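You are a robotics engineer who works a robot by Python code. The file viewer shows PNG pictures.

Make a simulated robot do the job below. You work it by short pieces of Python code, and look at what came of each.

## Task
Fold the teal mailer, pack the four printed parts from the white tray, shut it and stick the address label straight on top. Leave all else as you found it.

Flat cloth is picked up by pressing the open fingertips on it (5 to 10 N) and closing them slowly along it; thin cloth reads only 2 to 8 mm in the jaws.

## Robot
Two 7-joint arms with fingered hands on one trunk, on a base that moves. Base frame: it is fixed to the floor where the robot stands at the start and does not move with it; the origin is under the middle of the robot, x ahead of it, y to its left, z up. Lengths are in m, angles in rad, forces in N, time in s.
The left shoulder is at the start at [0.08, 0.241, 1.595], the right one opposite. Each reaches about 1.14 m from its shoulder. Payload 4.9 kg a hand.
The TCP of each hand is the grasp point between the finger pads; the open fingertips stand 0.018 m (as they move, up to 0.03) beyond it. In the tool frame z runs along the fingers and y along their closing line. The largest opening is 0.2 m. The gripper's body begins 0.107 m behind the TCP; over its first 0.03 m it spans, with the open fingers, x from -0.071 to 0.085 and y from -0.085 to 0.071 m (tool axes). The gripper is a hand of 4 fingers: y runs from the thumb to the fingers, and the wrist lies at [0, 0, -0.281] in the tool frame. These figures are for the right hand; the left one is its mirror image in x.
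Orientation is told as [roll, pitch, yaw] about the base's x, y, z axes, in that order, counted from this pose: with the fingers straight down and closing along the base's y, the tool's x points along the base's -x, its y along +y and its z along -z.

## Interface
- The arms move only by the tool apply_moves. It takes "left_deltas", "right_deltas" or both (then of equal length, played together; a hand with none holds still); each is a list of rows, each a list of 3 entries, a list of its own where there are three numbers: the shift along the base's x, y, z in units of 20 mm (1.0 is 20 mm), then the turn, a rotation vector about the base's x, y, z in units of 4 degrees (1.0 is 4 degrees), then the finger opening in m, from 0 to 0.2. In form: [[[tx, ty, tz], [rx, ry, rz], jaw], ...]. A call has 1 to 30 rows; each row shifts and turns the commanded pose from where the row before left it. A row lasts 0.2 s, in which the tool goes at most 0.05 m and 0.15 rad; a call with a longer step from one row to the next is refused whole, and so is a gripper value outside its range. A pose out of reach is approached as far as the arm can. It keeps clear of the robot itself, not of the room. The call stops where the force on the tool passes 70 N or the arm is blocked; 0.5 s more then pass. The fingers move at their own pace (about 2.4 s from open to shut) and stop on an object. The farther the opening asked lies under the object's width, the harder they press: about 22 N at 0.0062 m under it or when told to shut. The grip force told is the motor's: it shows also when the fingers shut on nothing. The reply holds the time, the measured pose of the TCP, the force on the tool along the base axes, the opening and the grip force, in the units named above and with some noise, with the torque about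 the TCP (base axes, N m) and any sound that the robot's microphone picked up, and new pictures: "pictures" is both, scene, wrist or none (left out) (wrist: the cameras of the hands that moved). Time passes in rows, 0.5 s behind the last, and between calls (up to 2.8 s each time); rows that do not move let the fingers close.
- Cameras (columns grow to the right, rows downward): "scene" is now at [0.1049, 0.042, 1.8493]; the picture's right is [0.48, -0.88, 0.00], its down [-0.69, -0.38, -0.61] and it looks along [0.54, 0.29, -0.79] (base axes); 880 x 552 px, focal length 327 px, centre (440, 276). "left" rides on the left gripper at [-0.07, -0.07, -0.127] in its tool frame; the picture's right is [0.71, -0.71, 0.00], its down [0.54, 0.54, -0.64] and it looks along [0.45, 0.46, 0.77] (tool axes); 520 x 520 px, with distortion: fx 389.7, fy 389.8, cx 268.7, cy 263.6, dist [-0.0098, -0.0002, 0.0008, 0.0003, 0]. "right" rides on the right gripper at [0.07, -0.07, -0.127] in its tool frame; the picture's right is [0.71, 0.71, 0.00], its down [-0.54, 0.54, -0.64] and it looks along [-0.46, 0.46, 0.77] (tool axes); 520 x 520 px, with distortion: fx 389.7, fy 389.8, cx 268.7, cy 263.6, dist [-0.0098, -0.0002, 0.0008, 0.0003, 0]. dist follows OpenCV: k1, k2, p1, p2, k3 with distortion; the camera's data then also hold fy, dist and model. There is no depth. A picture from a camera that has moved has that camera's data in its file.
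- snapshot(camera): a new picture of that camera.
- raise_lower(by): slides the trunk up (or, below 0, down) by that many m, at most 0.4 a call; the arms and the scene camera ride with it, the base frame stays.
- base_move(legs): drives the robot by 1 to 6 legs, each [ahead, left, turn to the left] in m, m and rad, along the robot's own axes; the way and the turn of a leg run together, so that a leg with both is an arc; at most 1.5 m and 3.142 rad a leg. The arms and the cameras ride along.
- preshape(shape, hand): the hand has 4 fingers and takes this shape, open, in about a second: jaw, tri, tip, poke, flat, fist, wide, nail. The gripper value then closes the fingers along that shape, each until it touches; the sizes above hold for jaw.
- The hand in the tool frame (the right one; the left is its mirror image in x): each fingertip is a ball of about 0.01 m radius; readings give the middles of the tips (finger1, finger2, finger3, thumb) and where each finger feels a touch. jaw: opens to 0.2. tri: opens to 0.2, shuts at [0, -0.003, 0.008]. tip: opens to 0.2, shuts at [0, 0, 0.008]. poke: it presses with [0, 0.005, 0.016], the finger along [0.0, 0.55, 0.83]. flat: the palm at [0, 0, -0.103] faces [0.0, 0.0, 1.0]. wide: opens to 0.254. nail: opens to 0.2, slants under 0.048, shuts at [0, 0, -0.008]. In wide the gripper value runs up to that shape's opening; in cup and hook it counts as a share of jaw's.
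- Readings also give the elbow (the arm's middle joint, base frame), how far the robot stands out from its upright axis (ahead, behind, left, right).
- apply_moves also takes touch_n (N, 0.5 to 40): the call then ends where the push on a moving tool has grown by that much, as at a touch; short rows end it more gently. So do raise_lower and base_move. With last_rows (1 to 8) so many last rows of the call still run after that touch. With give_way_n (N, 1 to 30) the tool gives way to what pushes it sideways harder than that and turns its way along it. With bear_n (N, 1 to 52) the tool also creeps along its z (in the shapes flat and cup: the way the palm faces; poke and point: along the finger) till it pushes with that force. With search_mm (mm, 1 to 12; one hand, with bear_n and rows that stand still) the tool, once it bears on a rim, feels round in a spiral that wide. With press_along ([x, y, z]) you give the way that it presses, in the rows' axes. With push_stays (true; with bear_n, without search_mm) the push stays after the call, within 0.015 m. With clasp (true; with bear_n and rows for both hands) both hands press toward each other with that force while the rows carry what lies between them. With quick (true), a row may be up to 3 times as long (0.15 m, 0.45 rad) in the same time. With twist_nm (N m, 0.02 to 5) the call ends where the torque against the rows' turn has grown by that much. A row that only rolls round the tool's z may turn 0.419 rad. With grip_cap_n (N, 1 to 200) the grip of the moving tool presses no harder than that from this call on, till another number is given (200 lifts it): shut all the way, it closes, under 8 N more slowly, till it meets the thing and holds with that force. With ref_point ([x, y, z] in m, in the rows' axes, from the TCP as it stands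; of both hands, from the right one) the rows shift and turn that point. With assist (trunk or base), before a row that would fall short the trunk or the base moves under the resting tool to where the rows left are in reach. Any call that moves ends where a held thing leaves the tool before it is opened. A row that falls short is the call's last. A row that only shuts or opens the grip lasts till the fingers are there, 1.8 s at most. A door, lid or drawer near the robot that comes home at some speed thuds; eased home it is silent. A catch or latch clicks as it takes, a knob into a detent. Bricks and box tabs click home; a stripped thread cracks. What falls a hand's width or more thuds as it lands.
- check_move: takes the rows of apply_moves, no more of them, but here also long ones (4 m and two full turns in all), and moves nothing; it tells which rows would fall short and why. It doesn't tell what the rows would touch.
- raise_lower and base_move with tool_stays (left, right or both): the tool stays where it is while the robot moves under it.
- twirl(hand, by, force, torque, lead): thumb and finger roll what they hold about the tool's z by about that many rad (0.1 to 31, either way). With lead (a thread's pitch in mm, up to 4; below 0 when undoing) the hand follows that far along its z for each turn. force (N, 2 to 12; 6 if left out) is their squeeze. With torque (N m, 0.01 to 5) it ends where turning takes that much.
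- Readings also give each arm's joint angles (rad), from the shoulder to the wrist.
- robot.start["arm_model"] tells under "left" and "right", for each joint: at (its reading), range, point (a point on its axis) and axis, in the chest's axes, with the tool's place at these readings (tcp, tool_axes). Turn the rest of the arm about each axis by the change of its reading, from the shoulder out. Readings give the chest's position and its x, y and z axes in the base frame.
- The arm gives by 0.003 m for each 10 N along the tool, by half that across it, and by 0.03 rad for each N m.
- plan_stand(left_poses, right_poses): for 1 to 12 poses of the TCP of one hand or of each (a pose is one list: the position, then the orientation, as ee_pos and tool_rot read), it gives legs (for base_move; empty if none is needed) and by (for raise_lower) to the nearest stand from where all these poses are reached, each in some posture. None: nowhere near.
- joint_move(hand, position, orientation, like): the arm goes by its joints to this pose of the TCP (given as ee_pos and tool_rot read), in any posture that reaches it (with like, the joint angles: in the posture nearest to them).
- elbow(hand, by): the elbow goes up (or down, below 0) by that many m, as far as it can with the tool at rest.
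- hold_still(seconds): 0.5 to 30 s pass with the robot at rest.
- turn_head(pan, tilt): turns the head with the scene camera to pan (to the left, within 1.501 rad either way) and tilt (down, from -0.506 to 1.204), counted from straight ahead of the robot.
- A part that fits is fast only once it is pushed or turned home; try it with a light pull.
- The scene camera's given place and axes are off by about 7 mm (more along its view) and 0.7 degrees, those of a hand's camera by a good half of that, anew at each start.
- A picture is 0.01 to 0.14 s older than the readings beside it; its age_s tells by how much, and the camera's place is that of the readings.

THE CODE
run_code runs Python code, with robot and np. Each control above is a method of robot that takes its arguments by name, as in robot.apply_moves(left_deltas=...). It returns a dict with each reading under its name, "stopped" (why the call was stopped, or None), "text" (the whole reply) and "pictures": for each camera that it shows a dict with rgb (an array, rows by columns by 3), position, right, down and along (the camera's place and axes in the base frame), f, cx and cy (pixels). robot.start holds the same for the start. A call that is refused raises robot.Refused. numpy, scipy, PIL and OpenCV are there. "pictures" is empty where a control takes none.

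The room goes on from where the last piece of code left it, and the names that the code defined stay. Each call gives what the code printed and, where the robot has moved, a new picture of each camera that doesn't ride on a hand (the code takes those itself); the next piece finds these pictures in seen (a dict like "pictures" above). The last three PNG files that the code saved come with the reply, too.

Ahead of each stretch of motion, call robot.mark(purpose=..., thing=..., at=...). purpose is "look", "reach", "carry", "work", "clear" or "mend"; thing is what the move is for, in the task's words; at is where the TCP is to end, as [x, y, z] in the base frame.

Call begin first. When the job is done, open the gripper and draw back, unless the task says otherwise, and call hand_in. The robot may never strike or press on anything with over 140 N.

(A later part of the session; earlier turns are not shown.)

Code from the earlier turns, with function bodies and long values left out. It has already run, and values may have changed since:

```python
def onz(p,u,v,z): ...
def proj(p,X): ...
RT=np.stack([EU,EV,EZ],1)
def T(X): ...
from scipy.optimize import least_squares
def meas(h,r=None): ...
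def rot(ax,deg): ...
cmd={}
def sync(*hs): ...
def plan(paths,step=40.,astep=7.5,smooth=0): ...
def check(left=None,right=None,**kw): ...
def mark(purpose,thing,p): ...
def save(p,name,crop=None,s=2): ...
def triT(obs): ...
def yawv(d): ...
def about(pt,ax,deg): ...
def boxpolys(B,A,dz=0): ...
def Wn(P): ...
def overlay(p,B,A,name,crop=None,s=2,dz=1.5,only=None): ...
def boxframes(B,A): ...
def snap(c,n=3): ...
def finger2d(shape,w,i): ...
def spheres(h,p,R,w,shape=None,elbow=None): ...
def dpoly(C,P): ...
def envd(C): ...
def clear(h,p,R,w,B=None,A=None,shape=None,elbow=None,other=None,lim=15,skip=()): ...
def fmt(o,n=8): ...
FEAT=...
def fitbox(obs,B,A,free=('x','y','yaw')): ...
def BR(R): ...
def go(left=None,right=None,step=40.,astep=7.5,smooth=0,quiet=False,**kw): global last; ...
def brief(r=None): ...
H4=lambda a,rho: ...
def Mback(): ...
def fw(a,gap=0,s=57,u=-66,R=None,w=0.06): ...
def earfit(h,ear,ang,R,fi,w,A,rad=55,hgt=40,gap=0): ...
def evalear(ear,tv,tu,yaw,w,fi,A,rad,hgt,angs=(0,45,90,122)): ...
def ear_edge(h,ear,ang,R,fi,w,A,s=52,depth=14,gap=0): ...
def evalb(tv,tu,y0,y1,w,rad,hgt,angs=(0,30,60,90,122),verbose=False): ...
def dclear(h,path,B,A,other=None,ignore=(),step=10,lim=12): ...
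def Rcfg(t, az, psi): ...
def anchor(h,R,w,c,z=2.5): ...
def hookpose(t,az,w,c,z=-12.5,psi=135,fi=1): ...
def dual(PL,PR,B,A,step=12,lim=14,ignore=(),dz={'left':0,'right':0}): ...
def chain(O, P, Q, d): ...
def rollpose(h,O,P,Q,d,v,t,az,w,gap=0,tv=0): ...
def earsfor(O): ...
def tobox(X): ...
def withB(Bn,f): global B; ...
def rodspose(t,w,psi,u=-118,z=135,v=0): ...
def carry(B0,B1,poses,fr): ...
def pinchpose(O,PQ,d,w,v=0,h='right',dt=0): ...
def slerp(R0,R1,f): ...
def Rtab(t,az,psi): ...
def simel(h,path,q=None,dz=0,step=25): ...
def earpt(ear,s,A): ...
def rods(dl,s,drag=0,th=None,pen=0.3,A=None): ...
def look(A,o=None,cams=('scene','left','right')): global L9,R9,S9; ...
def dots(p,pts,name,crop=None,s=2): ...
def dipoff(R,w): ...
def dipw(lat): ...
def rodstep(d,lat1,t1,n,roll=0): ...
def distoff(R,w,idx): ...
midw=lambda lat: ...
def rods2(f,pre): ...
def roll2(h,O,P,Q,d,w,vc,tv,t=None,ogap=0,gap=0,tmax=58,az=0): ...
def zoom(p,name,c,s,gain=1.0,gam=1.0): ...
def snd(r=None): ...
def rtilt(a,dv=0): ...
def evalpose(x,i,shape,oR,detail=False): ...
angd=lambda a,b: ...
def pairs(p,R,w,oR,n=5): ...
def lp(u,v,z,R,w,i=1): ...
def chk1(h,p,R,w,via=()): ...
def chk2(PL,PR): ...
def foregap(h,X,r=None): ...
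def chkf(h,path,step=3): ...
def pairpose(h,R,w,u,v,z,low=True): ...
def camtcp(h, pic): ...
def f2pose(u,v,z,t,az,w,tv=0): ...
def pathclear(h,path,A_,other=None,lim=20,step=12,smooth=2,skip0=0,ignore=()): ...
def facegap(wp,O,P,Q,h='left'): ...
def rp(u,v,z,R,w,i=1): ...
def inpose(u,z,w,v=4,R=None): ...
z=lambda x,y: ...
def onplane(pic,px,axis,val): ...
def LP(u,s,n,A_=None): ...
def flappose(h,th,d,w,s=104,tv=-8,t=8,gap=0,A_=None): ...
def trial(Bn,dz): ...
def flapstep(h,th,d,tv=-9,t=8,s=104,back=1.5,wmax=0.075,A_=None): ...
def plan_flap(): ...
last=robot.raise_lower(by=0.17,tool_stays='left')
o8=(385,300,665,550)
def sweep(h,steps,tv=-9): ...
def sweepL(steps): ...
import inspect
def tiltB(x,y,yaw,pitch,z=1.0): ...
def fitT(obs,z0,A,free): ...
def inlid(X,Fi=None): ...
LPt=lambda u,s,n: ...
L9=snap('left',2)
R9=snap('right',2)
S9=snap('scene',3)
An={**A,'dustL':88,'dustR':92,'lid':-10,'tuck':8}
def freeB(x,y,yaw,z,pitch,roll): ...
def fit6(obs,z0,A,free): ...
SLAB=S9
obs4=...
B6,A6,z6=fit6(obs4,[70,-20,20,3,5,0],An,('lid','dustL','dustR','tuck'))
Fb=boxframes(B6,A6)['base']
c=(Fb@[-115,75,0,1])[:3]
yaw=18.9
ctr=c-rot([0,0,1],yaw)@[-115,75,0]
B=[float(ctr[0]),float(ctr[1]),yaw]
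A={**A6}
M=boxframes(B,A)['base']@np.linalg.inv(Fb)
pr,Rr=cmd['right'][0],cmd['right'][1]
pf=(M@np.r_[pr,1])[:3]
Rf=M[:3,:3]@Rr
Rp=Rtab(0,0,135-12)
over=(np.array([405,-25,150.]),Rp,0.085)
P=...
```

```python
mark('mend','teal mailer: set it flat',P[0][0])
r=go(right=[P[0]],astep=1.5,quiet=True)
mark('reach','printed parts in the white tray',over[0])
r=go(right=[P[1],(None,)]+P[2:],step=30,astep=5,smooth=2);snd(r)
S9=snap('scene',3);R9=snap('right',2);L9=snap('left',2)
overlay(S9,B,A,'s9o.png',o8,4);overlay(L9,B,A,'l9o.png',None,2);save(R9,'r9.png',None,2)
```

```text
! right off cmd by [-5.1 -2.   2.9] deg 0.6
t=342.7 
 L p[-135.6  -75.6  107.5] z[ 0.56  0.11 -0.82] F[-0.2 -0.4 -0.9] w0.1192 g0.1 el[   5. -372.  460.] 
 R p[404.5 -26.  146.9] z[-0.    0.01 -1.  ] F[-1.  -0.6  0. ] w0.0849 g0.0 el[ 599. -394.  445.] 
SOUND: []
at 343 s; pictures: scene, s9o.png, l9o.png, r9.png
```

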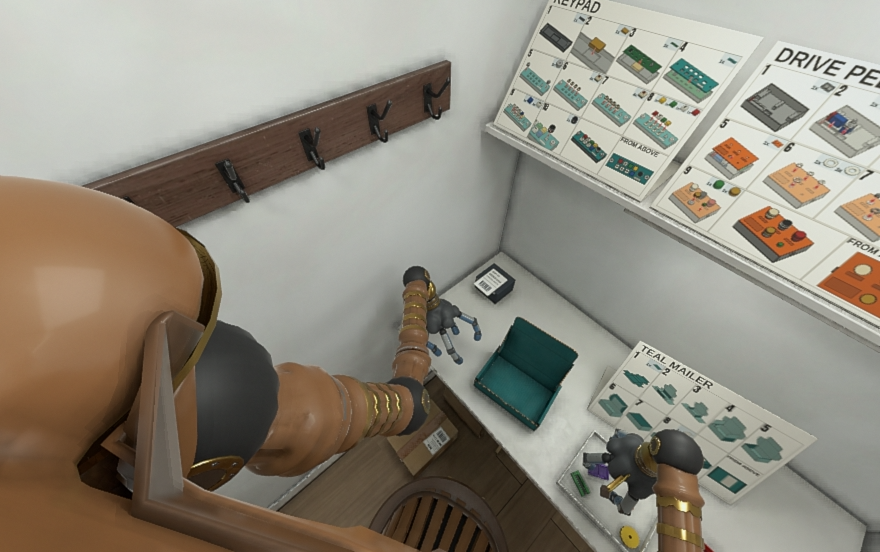

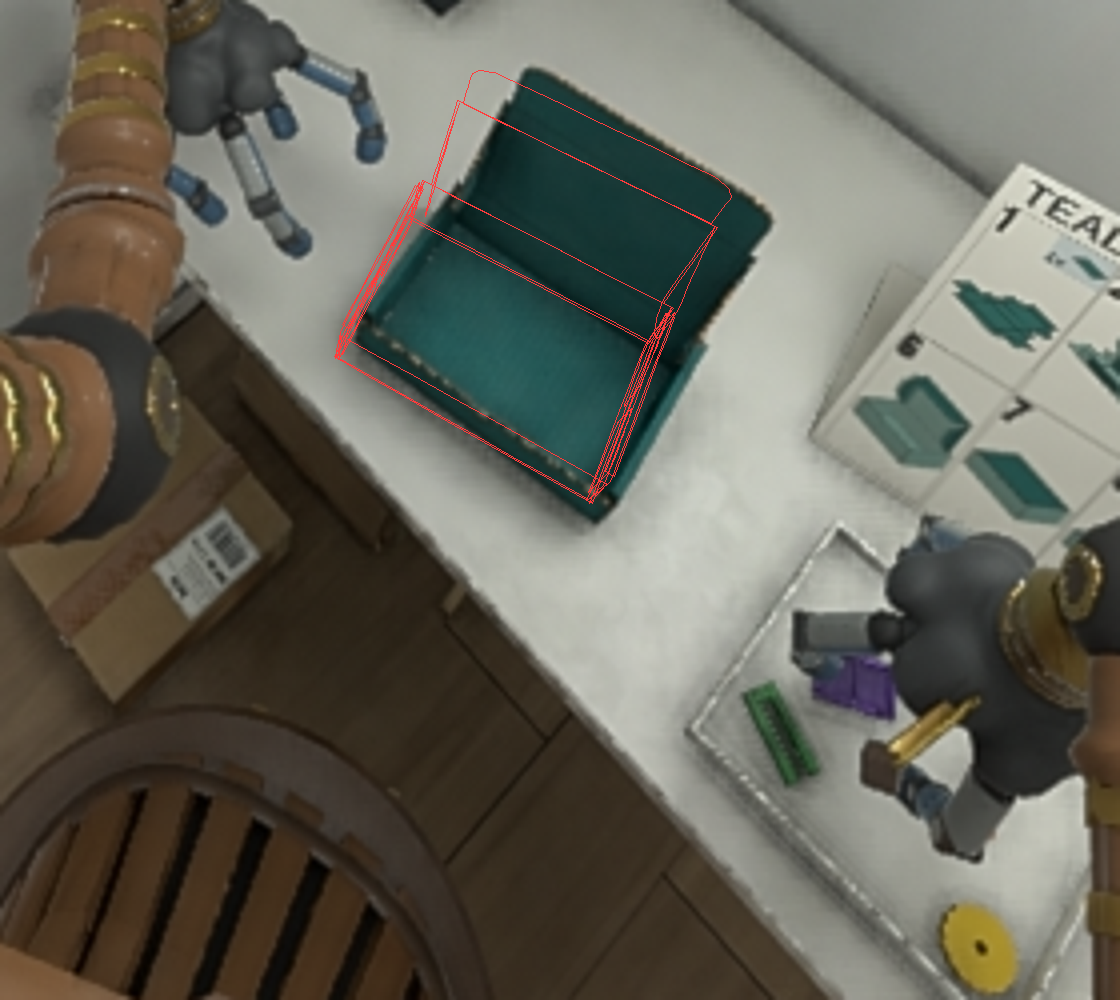

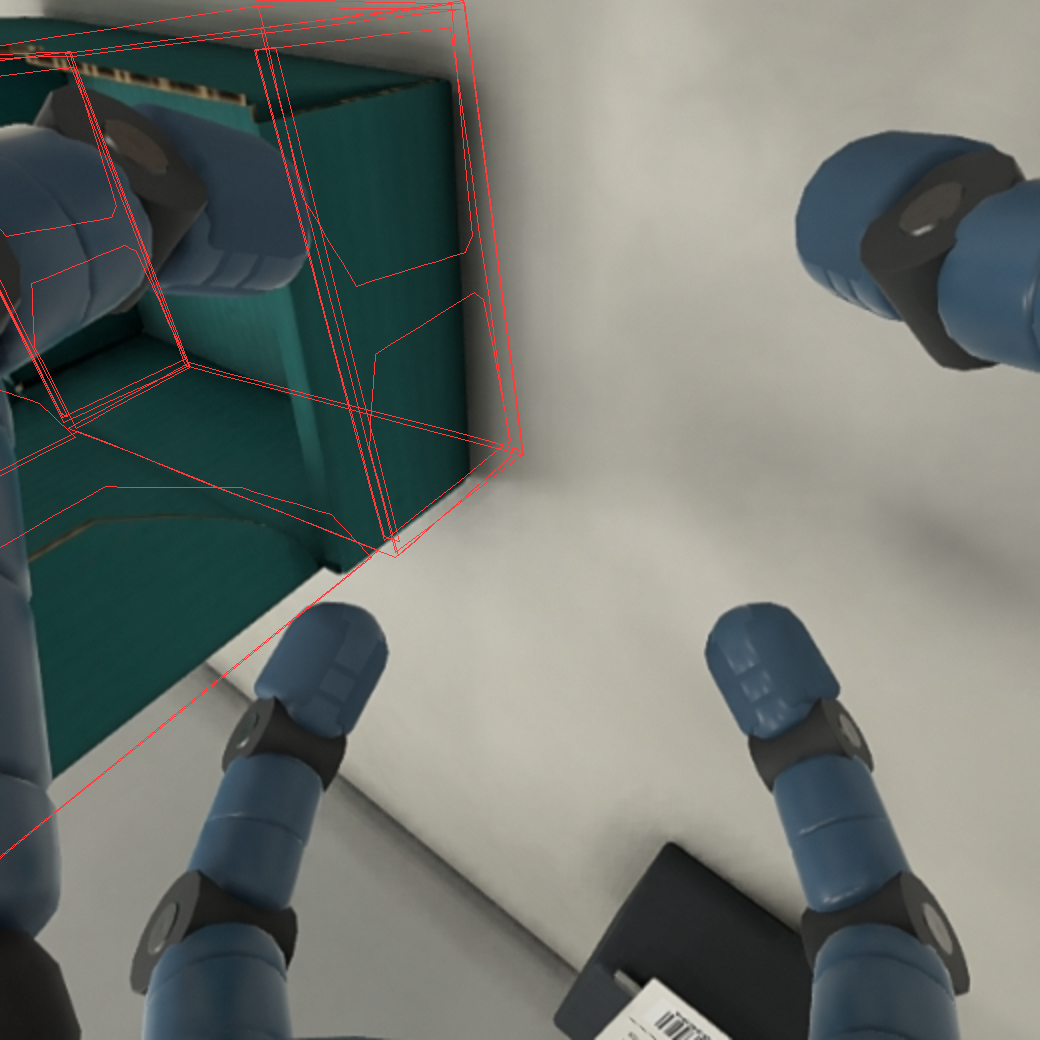

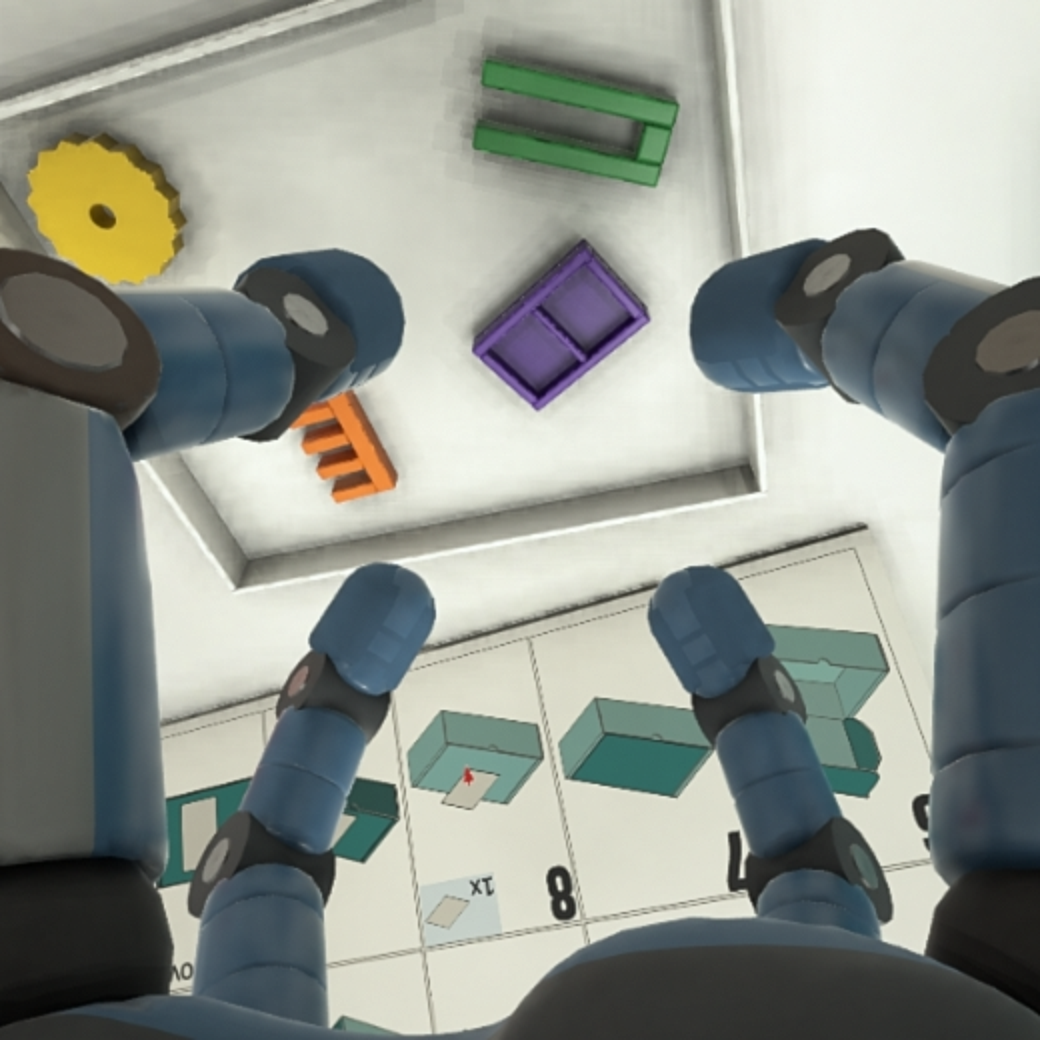

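```python
RP1=R9;SP1=S9
FEAT.update({'tL2':('tuck',-88,350),'tR2':('tuck',88,350)})
obs5=[(S9,o8,4,{'bRf':(598,523),'fR':(612,502),'fL':(361,316),'notch':(472,412),'tL2':(529,68),'tR2':(771,213),'bR':(706,347),'lR':(757,260)}),
      (L9,(0,0),2,{'fL':(258,108),'cLb':(470,482),'cLf':(450,80),'bL':(340,572),'fbR':(143,335),'dL2':(93,522),'nR':(20,390)})]
B,A=fitbox(obs5,[85,-15,12],A,free=('x','y','yaw','lid','dustL','tuck'))
overlay(S9,B,A,'s9o.png',o8,4);overlay(L9,B,A,'l9o.png',None,2)
zoom(R9,'z1.png',(200,10,360,230),5,1.1,0.9)
```

```text
fit {'x': 82.6, 'y': -4.2, 'yaw': 9.7, 'lid': 1.5, 'dustL': 96.2, 'tuck': 0.0} res px [1.9 1.9 0.8 1.6 3.9 1.3 0.1 1.  0.2 2.6 0.4 2.1 5.2 0.2 4.2]
at 343 s; pictures: s9o.png, l9o.png, z1.png
```

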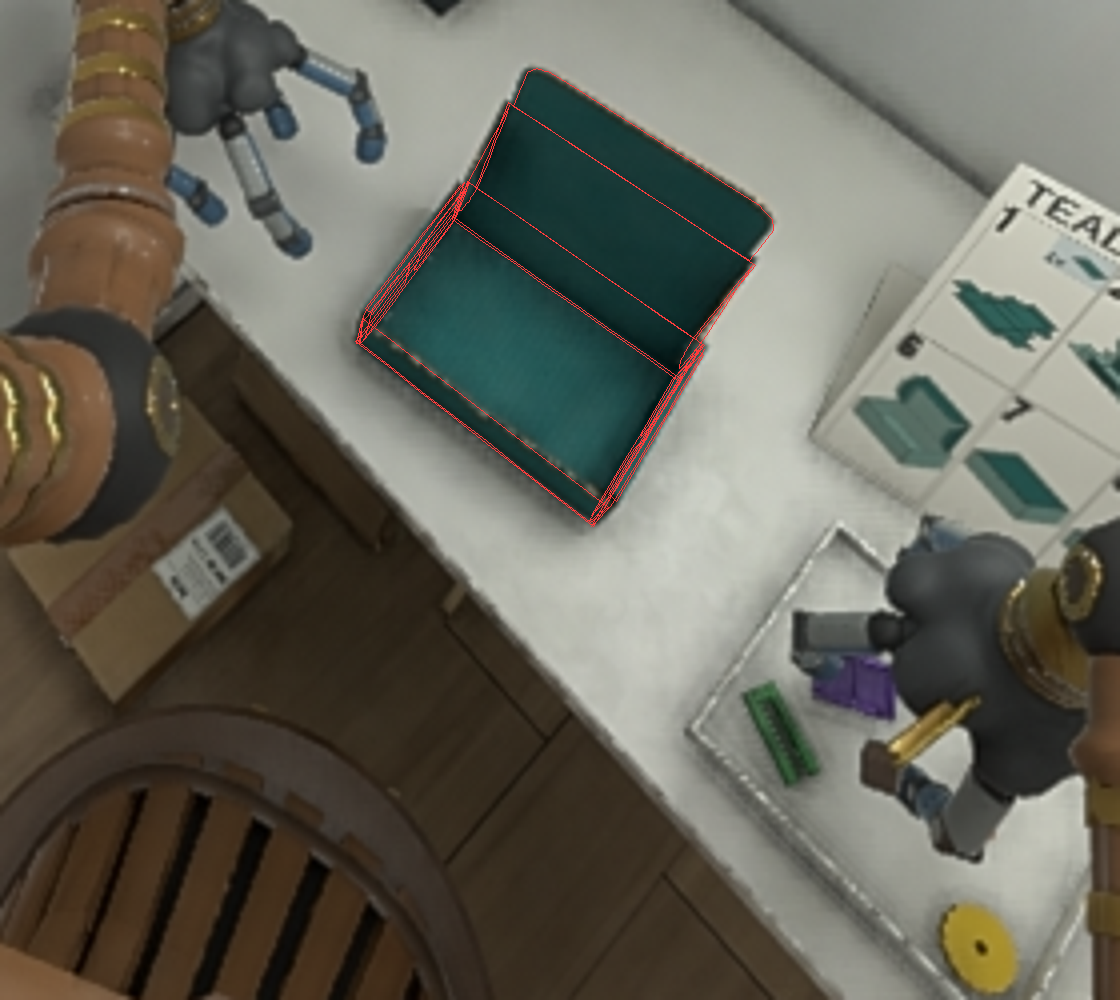

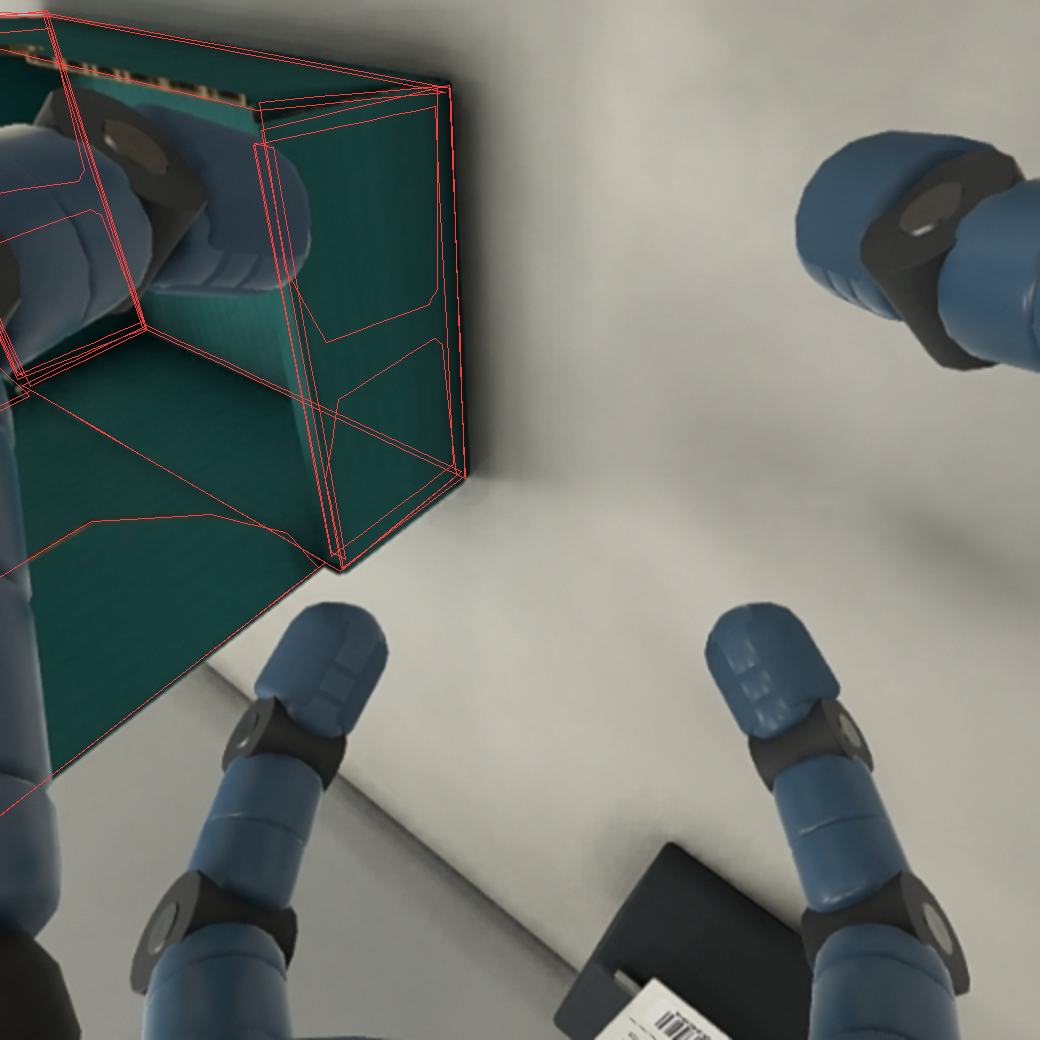

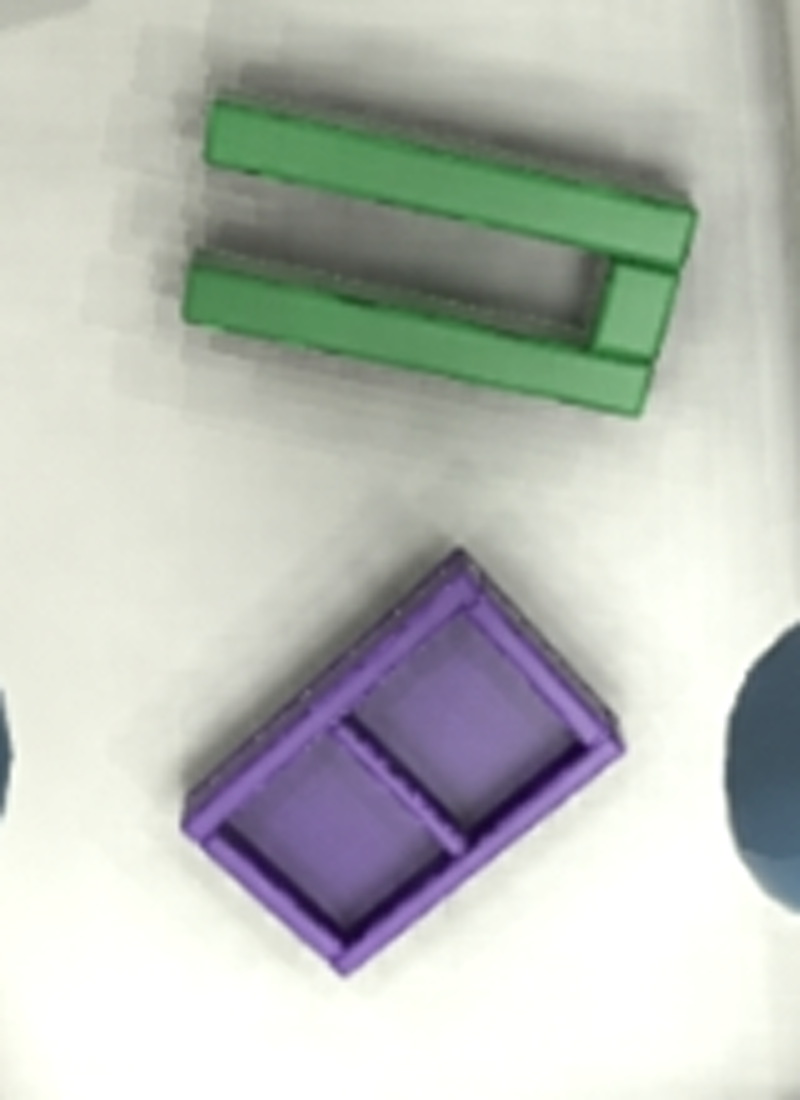

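```python
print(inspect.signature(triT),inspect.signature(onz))
def onzT(p,px,z): return T(onz(p,px,Wn(np.array([0,0,z]))[2]))*1000
zp=lambda x,y:(200+x/5,10+y/5)
for z in (10,):
    g=np.array([onzT(RP1,zp(*q),z) for q in [(213,102),(697,208),(640,417),(183,320)]]);print('green',g.round(1),np.linalg.norm(g-np.roll(g,1,0),axis=1).round(1))
    pu=np.array([onzT(RP1,zp(*q),z) for q in [(463,568),(627,745),(343,977),(183,830)]]);print('purple',pu.round(1),np.linalg.norm(pu-np.roll(pu,1,0),axis=1).round(1))
    print('gear hole',onzT(RP1,(102/2,216/2),z).round(1),[onzT(RP1,(x/2,y/2),z).round() for x,y in [(28,180),(178,245),(75,140),(130,283)]])
    print('comb',[onzT(RP1,(x/2,y/2),z).round(1) for x,y in [(395,487),(337,502),(372,494),(345,395)]])
sp=lambda x,y:(o8[0]+x/4,o8[1]+y/4)
print('scene gear hole',onzT(SP1,sp(981,947),10).round(1),'green',[onzT(SP1,sp(*q),10).round() for q in [(743,697),(771,683),(820,770),(790,786)]])
print('tray corners',[onzT(RP1,(x/2,y/2),2).round() for x,y in [(248,556),(748,464)]],[onzT(RP1,(x/2,y/2),22).round() for x,y in [(236,588),(763,490)]])
zoom(RP1,'z1.png',(0,50,120,170),8,1.0,1.0);zoom(RP1,'z2.png',(100,170,220,300),8,1.0,1.0);zoom(SLAB,'z3.png',(575,445,665,525),10,1.0,1.0)
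```

```text
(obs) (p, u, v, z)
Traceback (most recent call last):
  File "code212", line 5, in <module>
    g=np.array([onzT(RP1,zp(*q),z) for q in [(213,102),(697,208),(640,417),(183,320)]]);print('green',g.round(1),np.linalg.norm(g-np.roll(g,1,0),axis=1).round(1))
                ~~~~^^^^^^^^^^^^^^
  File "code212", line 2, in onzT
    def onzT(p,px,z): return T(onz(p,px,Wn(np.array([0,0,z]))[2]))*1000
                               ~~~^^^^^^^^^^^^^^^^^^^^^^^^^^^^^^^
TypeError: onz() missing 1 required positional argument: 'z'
at 343 s; pictures: none, as the robot has not moved
```

```python
def onzT(p,px,z): return T(onz(p,px[0],px[1],Wn(np.array([0,0,z]))[2]))*1000
for z in (10,):
    g=np.array([onzT(RP1,zp(*q),z) for q in [(213,102),(697,208),(640,417),(183,320)]]);print('green',g.round(1),np.linalg.norm(g-np.roll(g,1,0),axis=1).round(1))
    pu=np.array([onzT(RP1,zp(*q),z) for q in [(463,568),(627,745),(343,977),(183,830)]]);print('purple',pu.round(1),np.linalg.norm(pu-np.roll(pu,1,0),axis=1).round(1))
    print('gear hole',onzT(RP1,(102/2,216/2),z).round(1),[onzT(RP1,(x/2,y/2),z).round() for x,y in [(28,180),(178,245),(75,140),(130,283)]])
    print('comb',[onzT(RP1,(x/2,y/2),z).round(1) for x,y in [(395,487),(337,502),(372,494),(345,395)]])
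sp=lambda x,y:(o8[0]+x/4,o8[1]+y/4)
print('scene gear hole',onzT(SP1,sp(981,947),10).round(1),'green',[onzT(SP1,sp(*q),10).round() for q in [(743,697),(771,683),(820,770),(790,786)]])
print('tray corners',[onzT(RP1,(x/2,y/2),2).round() for x,y in [(248,556),(748,464)]],[onzT(RP1,(x/2,y/2),22).round() for x,y in [(236,588),(763,490)]])
zoom(RP1,'z1.png',(0,50,120,170),8,1.0,1.0);zoom(RP1,'z2.png',(100,170,220,300),8,1.0,1.0);zoom(SLAB,'z3.png',(575,445,665,525),10,1.0,1.0)
```

```text
green [[408.6 -88.2  10. ]
 [353.8 -65.6  10. ]
 [363.  -42.6  10. ]
 [418.1 -65.6  10. ]] [24.4 59.3 24.8 59.7]
purple [[388.6 -27.6  10. ]
 [369.5   2.5  10. ]
 [417.4  32.7  10. ]
 [435.7   2.9  10. ]] [56.1 35.7 56.6 34.9]
gear hole [543.8 -70.1  10. ] [array([561., -85.,  10.]), array([524., -56.,  10.]), array([539., -93.,  10.]), array([547., -47.,  10.])]
comb [array([483.9,  57.6,  10. ]), array([511. ,  60.3,  10. ]), array([494.7,  59.2,  10. ]), array([488.9,  10.8,  10. ])]
scene gear hole [543.  -68.4  10. ] green [array([354., -68.,  10.]), array([362., -45.,  10.]), array([417., -64.,  10.]), array([408., -88.,  10.])]
tray corners [array([568.,  88.,   2.]), array([335.,  81.,   2.])] [array([568.,  90.,  22.]), array([333.,  80.,  22.])]
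at 343 s; pictures: z1.png, z2.png, z3.png
```

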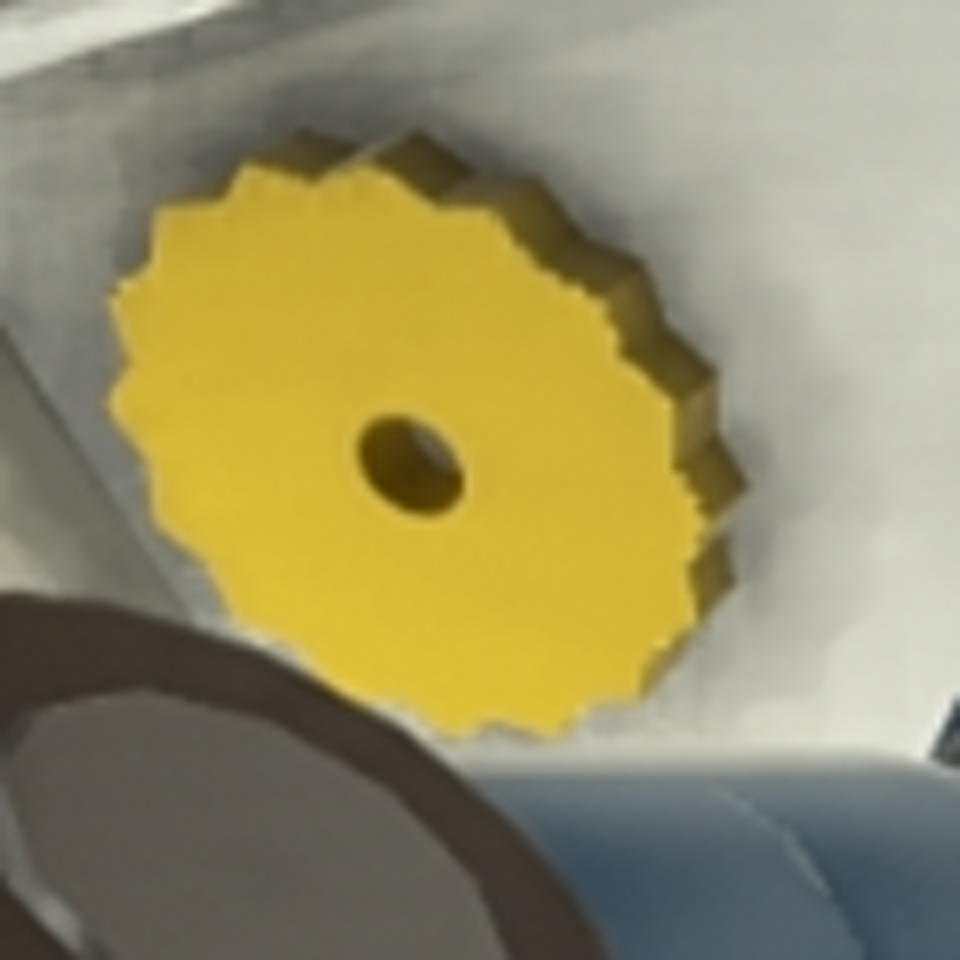

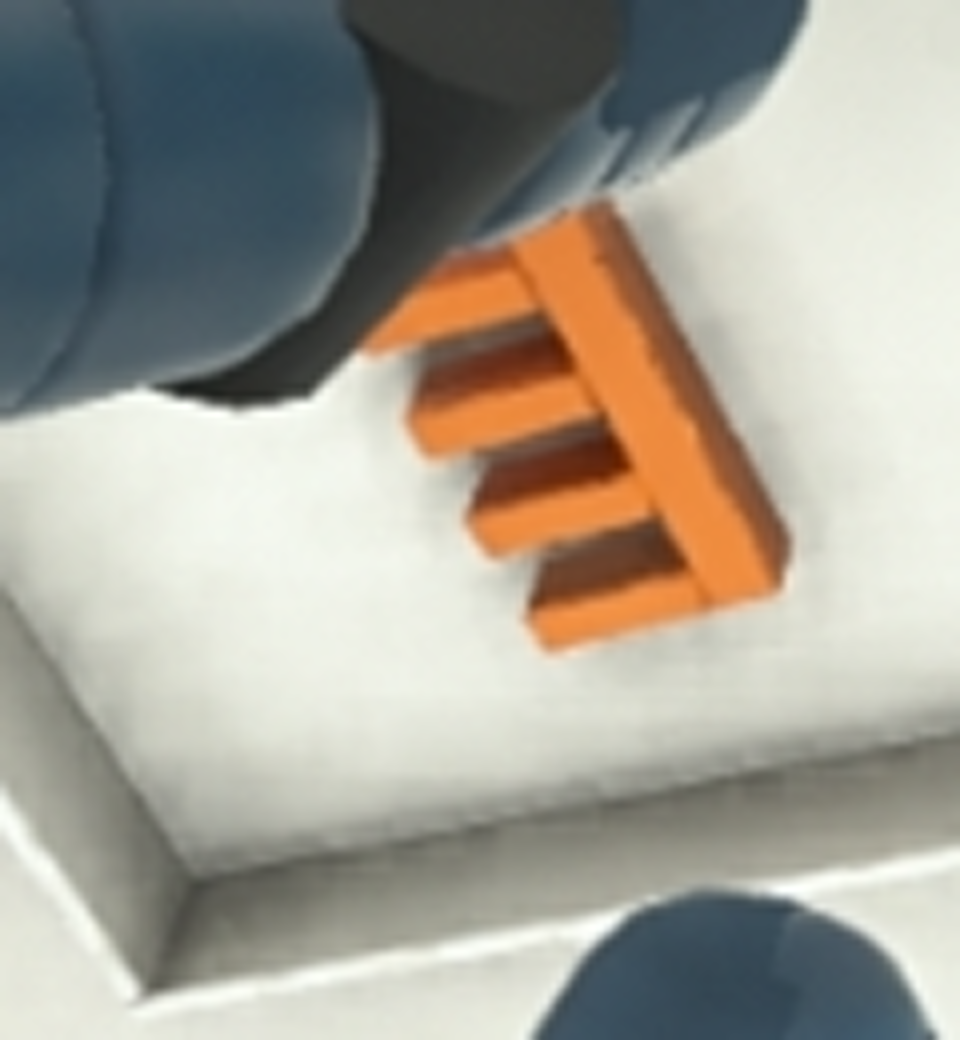

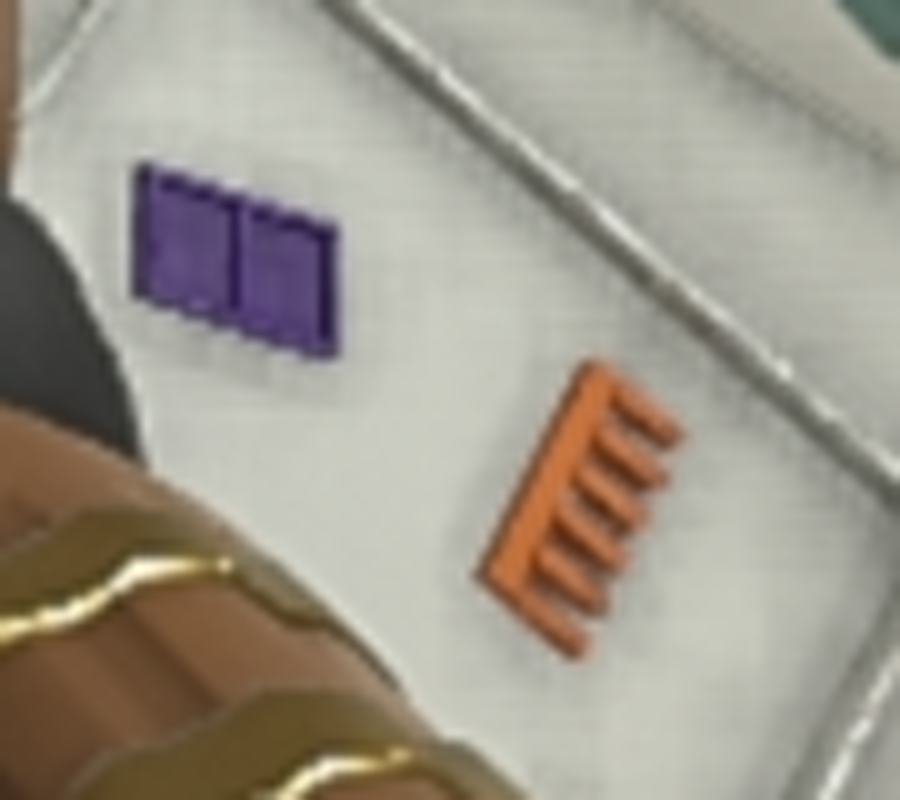

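```python
z3=lambda x,y:(575+x/10,445+y/10)
cb=np.array([onzT(SLAB,z3(*q),10) for q in [(592,360),(685,437),(580,662),(484,580)]]);print('comb',cb.round(1),np.linalg.norm(cb-np.roll(cb,1,0),axis=1).round(1))
print('purple scene',[onzT(SLAB,z3(*q),10).round() for q in [(138,162),(338,228),(336,360),(136,296)]])
print('left rim',[onzT(RP1,(x/2,y/2),22).round(1) for x,y in [(719,0),(743,240),(762,470)]])
print('front rim',[onzT(RP1,(x/2,y/2),22).round(1) for x,y in [(0,110),(200,40),(330,0)]])
print('right floor edge',[onzT(RP1,(x/2,y/2),2.5).round(1) for x,y in [(0,181),(48,254),(180,455),(248,556)]])
print('scene rims',[onzT(SP1,sp(*q),22).round() for q in [(690,732),(838,525),(975,995),(1040,985),(1085,905)]])
import time
from scipy.optimize import minimize
PARTS={'purple':dict(c=np.array([402.8,2.6]),ax=32.5,L=56.3,Wd=35.3,cfg=0,wrel=0.064),
       'comb':dict(c=np.array([501.,24.]),ax=96,L=70,Wd=27,cfg=45,wrel=0.056),
       'green':dict(c=np.array([385.9,-65.5]),ax=-22.5,L=59.5,Wd=24.6,cfg=45,wrel=0.052),
       'gear':dict(c=np.array([543.8,-70.1]),ax=0,L=47,Wd=47,cfg=0,wrel=0.055)}
PB0=boxpolys([0,0,0],A);keys=['front','back','lid','tuck','dustL','dustR','inL','inR','topL','topR']
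S0={k:spheres('right',np.zeros(3),np.eye(3),P_['wrel']) for k,P_ in PARTS.items()}
def placepose(k,u,v,lu,lv,dy):
    t=np.hypot(lu,lv);R=Rtab(t,np.degrees(np.arctan2(lv,lu)),135+dy)
    S,nm=S0[k];X=S[:,:3]@R.T;c=R@[0,0,14];p=np.array([u,v,0])-c;low=(X[:,2]+p[2]-S[:,3]+1).min();p[2]+=3-low
    return p,R,np.c_[X+p,S[:,3]]
def sdfpart(k,u,v,ang,X):
    d=(X[:,:2]-[u,v])@rot([0,0,1],ang)[:2,:2]
    if k=='gear': h=np.linalg.norm(d,axis=1)-23.5
    else:
        q=np.abs(d)-[PARTS[k]['L']/2,PARTS[k]['Wd']/2];h=np.linalg.norm(np.maximum(q,0),axis=1)+np.minimum(q.max(1),0)
    z=X[:,2]-11
    return np.hypot(np.maximum(h,0),np.maximum(z,0))+np.minimum(np.maximum(h,z),0)
def outline(k,u,v,ang):
    if k=='gear': o=np.array([23.5*yawv(a)[:2] for a in range(0,360,20)])
    else:
        a,b=PARTS[k]['L']/2,PARTS[k]['Wd']/2;o=np.array([(x*a,y*b) for x in(-1,-.5,0,.5,1) for y in(-1,0,1)])
    return np.c_[o@rot([0,0,1],ang)[:2,:2].T+[u,v],np.full(len(o),7)]
def cons(z,order,angs):
    out=[];done=[]
    for i,k in enumerate(order):
        u,v,lu,lv,dy=z[5*i:5*i+5];p,R,S=placepose(k,u,v,lu,lv,dy)
        out+= [ (dpoly(S[:,:3],PB0[q])-1.5-S[:,3]).min() for q in keys]
        O=outline(k,u,v,angs[i]+dy);out+=[92-np.abs(O[:,0]).max(),O[:,1].min()+52,72-O[:,1].max()]
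        for q in done: out+=[(sdfpart(*q,S[:,:3])-S[:,3]).min()+2,sdfpart(*q,O).min()]
        done.append((k,u,v,angs[i]+dy))
    return np.array(out)
def opt(order,angs,z0):
    bnd=[(-70,70),(-40,40),(-18,18),(-18,18),(-15,15)]*4+[(-20,20)]
    s=minimize(lambda z:-z[-1]+0.0015*(z[:-1].reshape(4,5)[:,2:4]**2).sum(),np.r_[z0,0],method='SLSQP',bounds=bnd,constraints={'type':'ineq','fun':lambda z:cons(z[:-1],order,angs)-z[-1]},options={'maxiter':40,'eps':0.05})
    print(order,angs,'min',cons(s.x[:-1],order,angs).min().round(1));print(s.x[:-1].reshape(4,5).round());return s.x[:-1]
t0=time.time()
Z1=opt(['purple','comb','green','gear'],[45,90,0,0],[-54,8,16,-5,0, 58,0,-16,0,0, 8,-22,0,12,0, 8,25,0,-16,0]);print(time.time()-t0)
```

```text
comb [[483.2  57.2  10. ]
 [510.4  59.9  10. ]
 [517.9 -11.2  10. ]
 [490.6 -14.2  10. ]] [71.8 27.3 71.5 27.5]
purple scene [array([368.,   1.,  10.]), array([417.,  31.,  10.]), array([435.,   1.,  10.]), array([388., -29.,  10.])]
left rim [array([342.5, -91.5,  22. ]), array([338.2, -24.5,  22. ]), array([333.6,  70.1,  22. ])]
front rim [array([ 549.1, -106.5,   22. ]), array([ 483.7, -110.8,   22. ]), array([ 445.1, -112.3,   22. ])]
right floor edge [array([575.3, -85.8,   2.5]), array([574.2, -60.4,   2.5]), array([570.5,  28.4,   2.5]), array([567.3,  88.1,   2.5])]
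scene rims [array([ 340., -119.,   22.]), array([332.,  80.,  22.]), array([549., -98.,  22.]), array([574., -61.,  22.]), array([573.,   0.,  22.])]
['purple', 'comb', 'green', 'gear'] [45, 90, 0, 0] min 3.0
[[-55.  18.  18. -10.  -2.]
 [ 58.  -1. -18.  -2.   3.]
 [ 12. -20.  -9.   5.  -2.]
 [  1.  29.  -6. -18.   0.]]
30.366792917251587
at 343 s; pictures: none, as the robot has not moved
```

```python
sync('right');cmd['right'][2]=0.085
PARTS['comb'].update(c=np.array([501.,23.5]),ax=96,L=71.6,Wd=27.4)
k='purple';c=PARTS[k]['c'];Rk=Rtab(0,0,PARTS[k]['ax']+90)
mark('reach','purple printed part',[c[0],c[1],21])
r=go(right=[([c[0],c[1]-3,70],Rk,0.068,30),([c[0],c[1],40],Rk,0.068,16),([c[0],c[1],27],Rk,0.068,8)],smooth=1)
R9=snap('right',2);save(R9,'r9.png',None,2)
def partpts(k,z=10):
    P_=PARTS[k];a,b=P_['L']/2,P_['Wd']/2
    if k=='gear': return np.array([np.r_[P_['c']+23.5*yawv(t)[:2],z] for t in range(0,360,30)])
    return np.array([np.r_[P_['c']+rot([0,0,1],P_['ax'])[:2,:2]@[x*a,y*b],z] for x,y in((-1,-1),(1,-1),(1,1),(-1,1))])
from PIL import Image,ImageDraw
def polyover(p,polys,name,s=2,crop=None):
    im=Image.fromarray(p['rgb'].astype(np.uint8));o=(0,0)
    if crop: im=im.crop(crop);o=crop[:2]
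    im=im.resize((im.width*s,im.height*s),Image.BICUBIC);d=ImageDraw.Draw(im)
    for P_ in polys:
        q=[tuple((np.array(proj(p,Wn(X)))-o)*s) for X in P_];d.line(q+q[:1],fill=(255,40,40),width=1)
    im.save(name)
polyover(R9,[partpts(k) for k in PARTS],'r9.png')
```

```text
t=344.6 
 L p[-135.7  -75.9  107.7] z[ 0.56  0.11 -0.82] F[0.  0.8 0.5] w0.1192 g0.1 el[   3. -372.  455.] 
 R p[404.7   4.1  28.9] z[ 0. -0. -1.] F[ 0.4 -0.2 -0.4] w0.0685 g0.0 el[ 546. -368.  435.]
at 345 s; pictures: scene, r9.png
```

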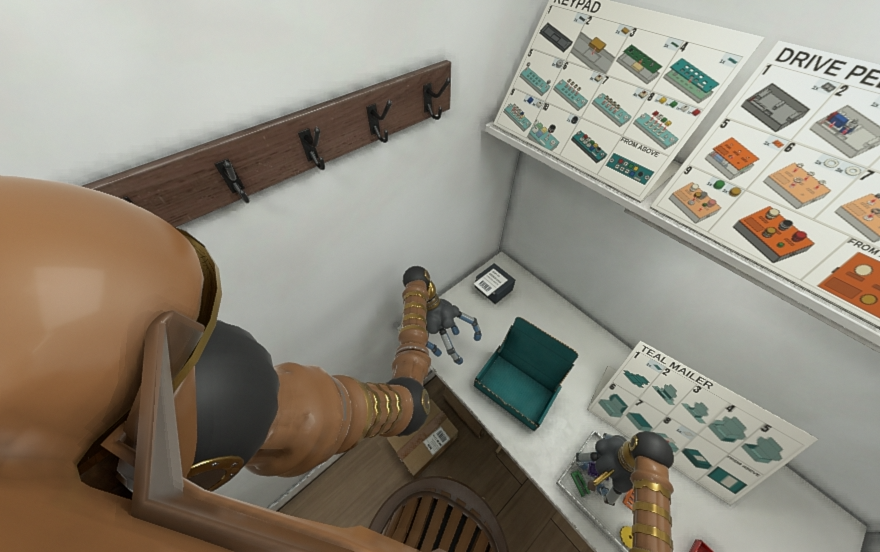

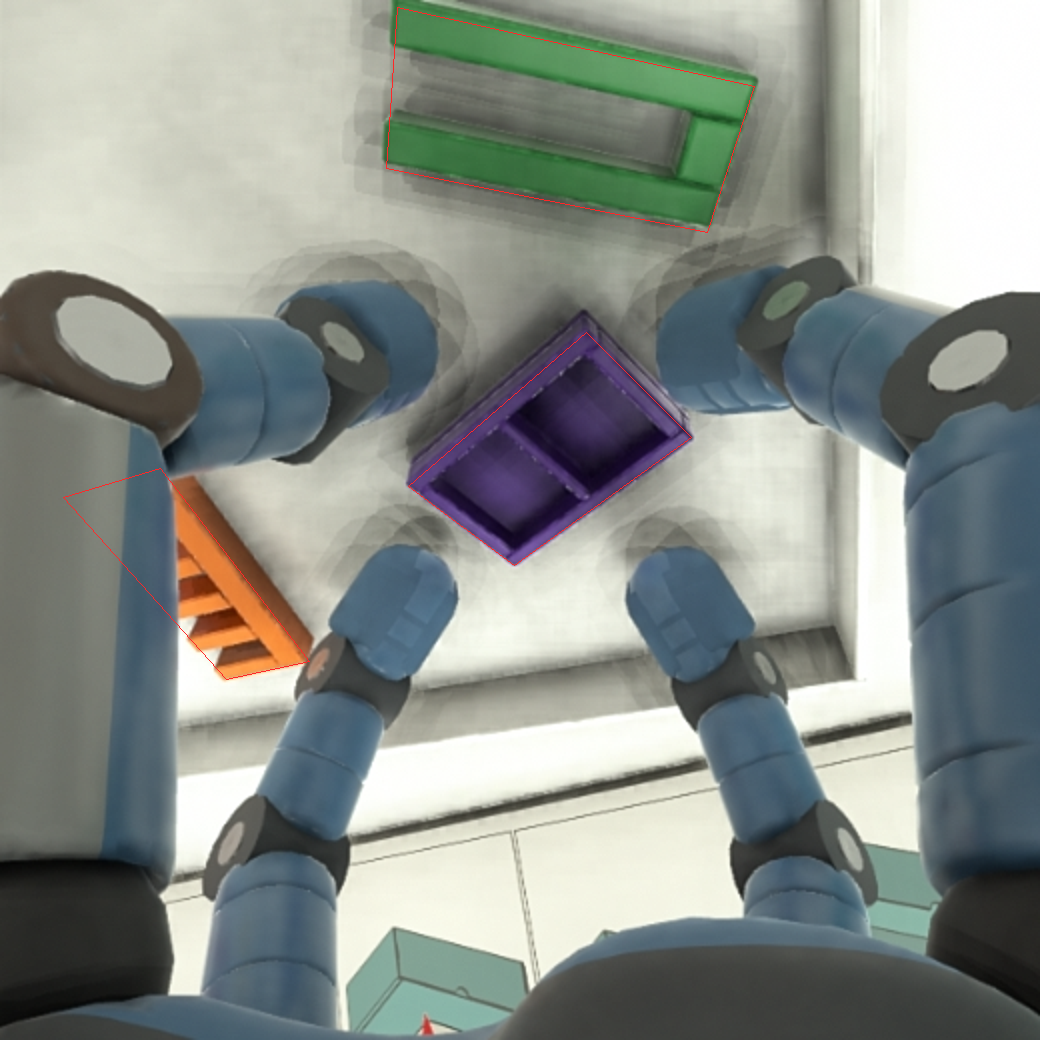

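```python
def raw(h,rows,**kw):
    global last
    r=robot.apply_moves(**{h+'_deltas':[[(RT@np.array(d,float)/20).tolist(),[0,0,0],float(w)] for d,w in rows]},**kw);last=r
    ex={k:v for k,v in r.items() if k not in robot.start and not any(t in k for t in('touch','allow a turn','stops so far','mean force','still pressing'))}
    print('stopped:',r['stopped'],ex);sync(h);cmd[h][2]=rows[-1][1];brief(r);return r
e=np.r_[c-meas('right')[0][:2],0]
r=raw('right',[(e/2+[0,0,-2.5],0.068)]*2+[([0,0,-1.2],0.068)]*8+[([0,0,1.5],0.068)],touch_n=2.0,last_rows=1)
print(r['right_fingertips'])
```

```text
stopped: None {}
t=346.8 
 L p[-135.6  -75.8  107.7] z[ 0.56  0.11 -0.82] F[-0.8  0.4 -0.6] w0.1192 g0.1 el[   2. -375.  460.] 
 R p[401.4   1.9  24.6] z[ 0. -0. -1.] F[-0.8 -0.5 -0.2] w0.0685 g0.0 el[ 546. -371.  433.] 
[[0.0443, -0.0003, 0.0078], [0.0002, 0.0427, 0.009], [-0.0441, -0.0005, 0.0084], [0.0006, -0.0443, 0.0079]]
at 347 s; pictures: scene
```

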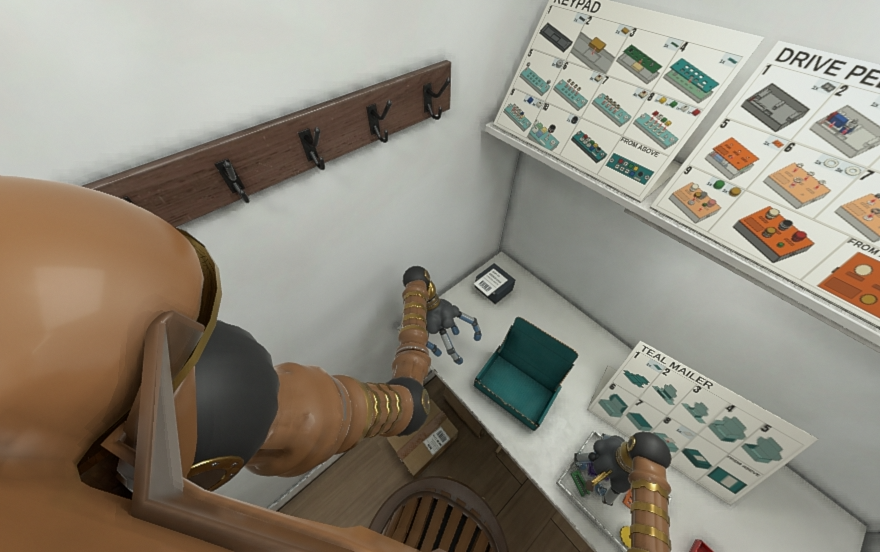

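```python
print(last['text'])
R9=snap('right',2);polyover(R9,[partpts(k) for k in PARTS],'r9.png')
```

```text
time: 346.8
left_ee_pos: [0.5812, 0.54, 0.9577]
left_tool_rot: [0.456, -0.418, -1.98]
left_ft_force: [0.2, 0.9, -0.6]
left_moment: [0.01, -0.01, -0.01]
left_gripper_width: 0.1192
left_grasp_force: 0.1
left_shape: jaw
left_fingertips: [[-0.0694, -0.0001, 0.0086], [0.0, 0.0687, 0.0084], [0.07, -0.0001, 0.0078], [0.0006, -0.0692, 0.0079]]
left_joint angles: [-0.492, 0.325, 1.087, 1.22, 0.18, -1.77, -1.457]
left_elbow: [0.3316, 0.3258, 1.3095]
right_ee_pos: [0.803, 0.0448, 0.8746]
right_tool_rot: [-0.003, -0.003, -0.721]
right_ft_force: [-0.7, 0.6, -0.2]
right_moment: [-0.01, 0.0, -0.02]
right_gripper_width: 0.0685
right_grasp_force: 0.0
right_shape: jaw
right_fingertips: [[0.0443, -0.0003, 0.0078], [0.0002, 0.0427, 0.009], [-0.0441, -0.0005, 0.0084], [0.0006, -0.0443, 0.0079]]
right_joint angles: [-0.838, -0.227, 0.777, 1.524, 0.157, -1.363, -0.175]
right_elbow: [0.4843, -0.1967, 1.2831]
right joints allow a turn about the tool's z of: [3.316, -3.491]
a touch in row 5; it went on from row 11
trunk travel left (down, up): [-0.743, 0.097]
robot x, y, heading: [0.2543, 0.0233, 0.633]
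stands out: [0.664, 0.3, 0.448, 0.398]
chest position: [0.2608, 0.0254, 1.7249]
chest axes: [[0.8059, 0.592, -0.0028], [-0.592, 0.8059, 0.0003], [0.0025, 0.0015, 1.0]]
head pan, tilt: [0.496, 0.906]
stops so far: 3
at 347 s; pictures: r9.png
```

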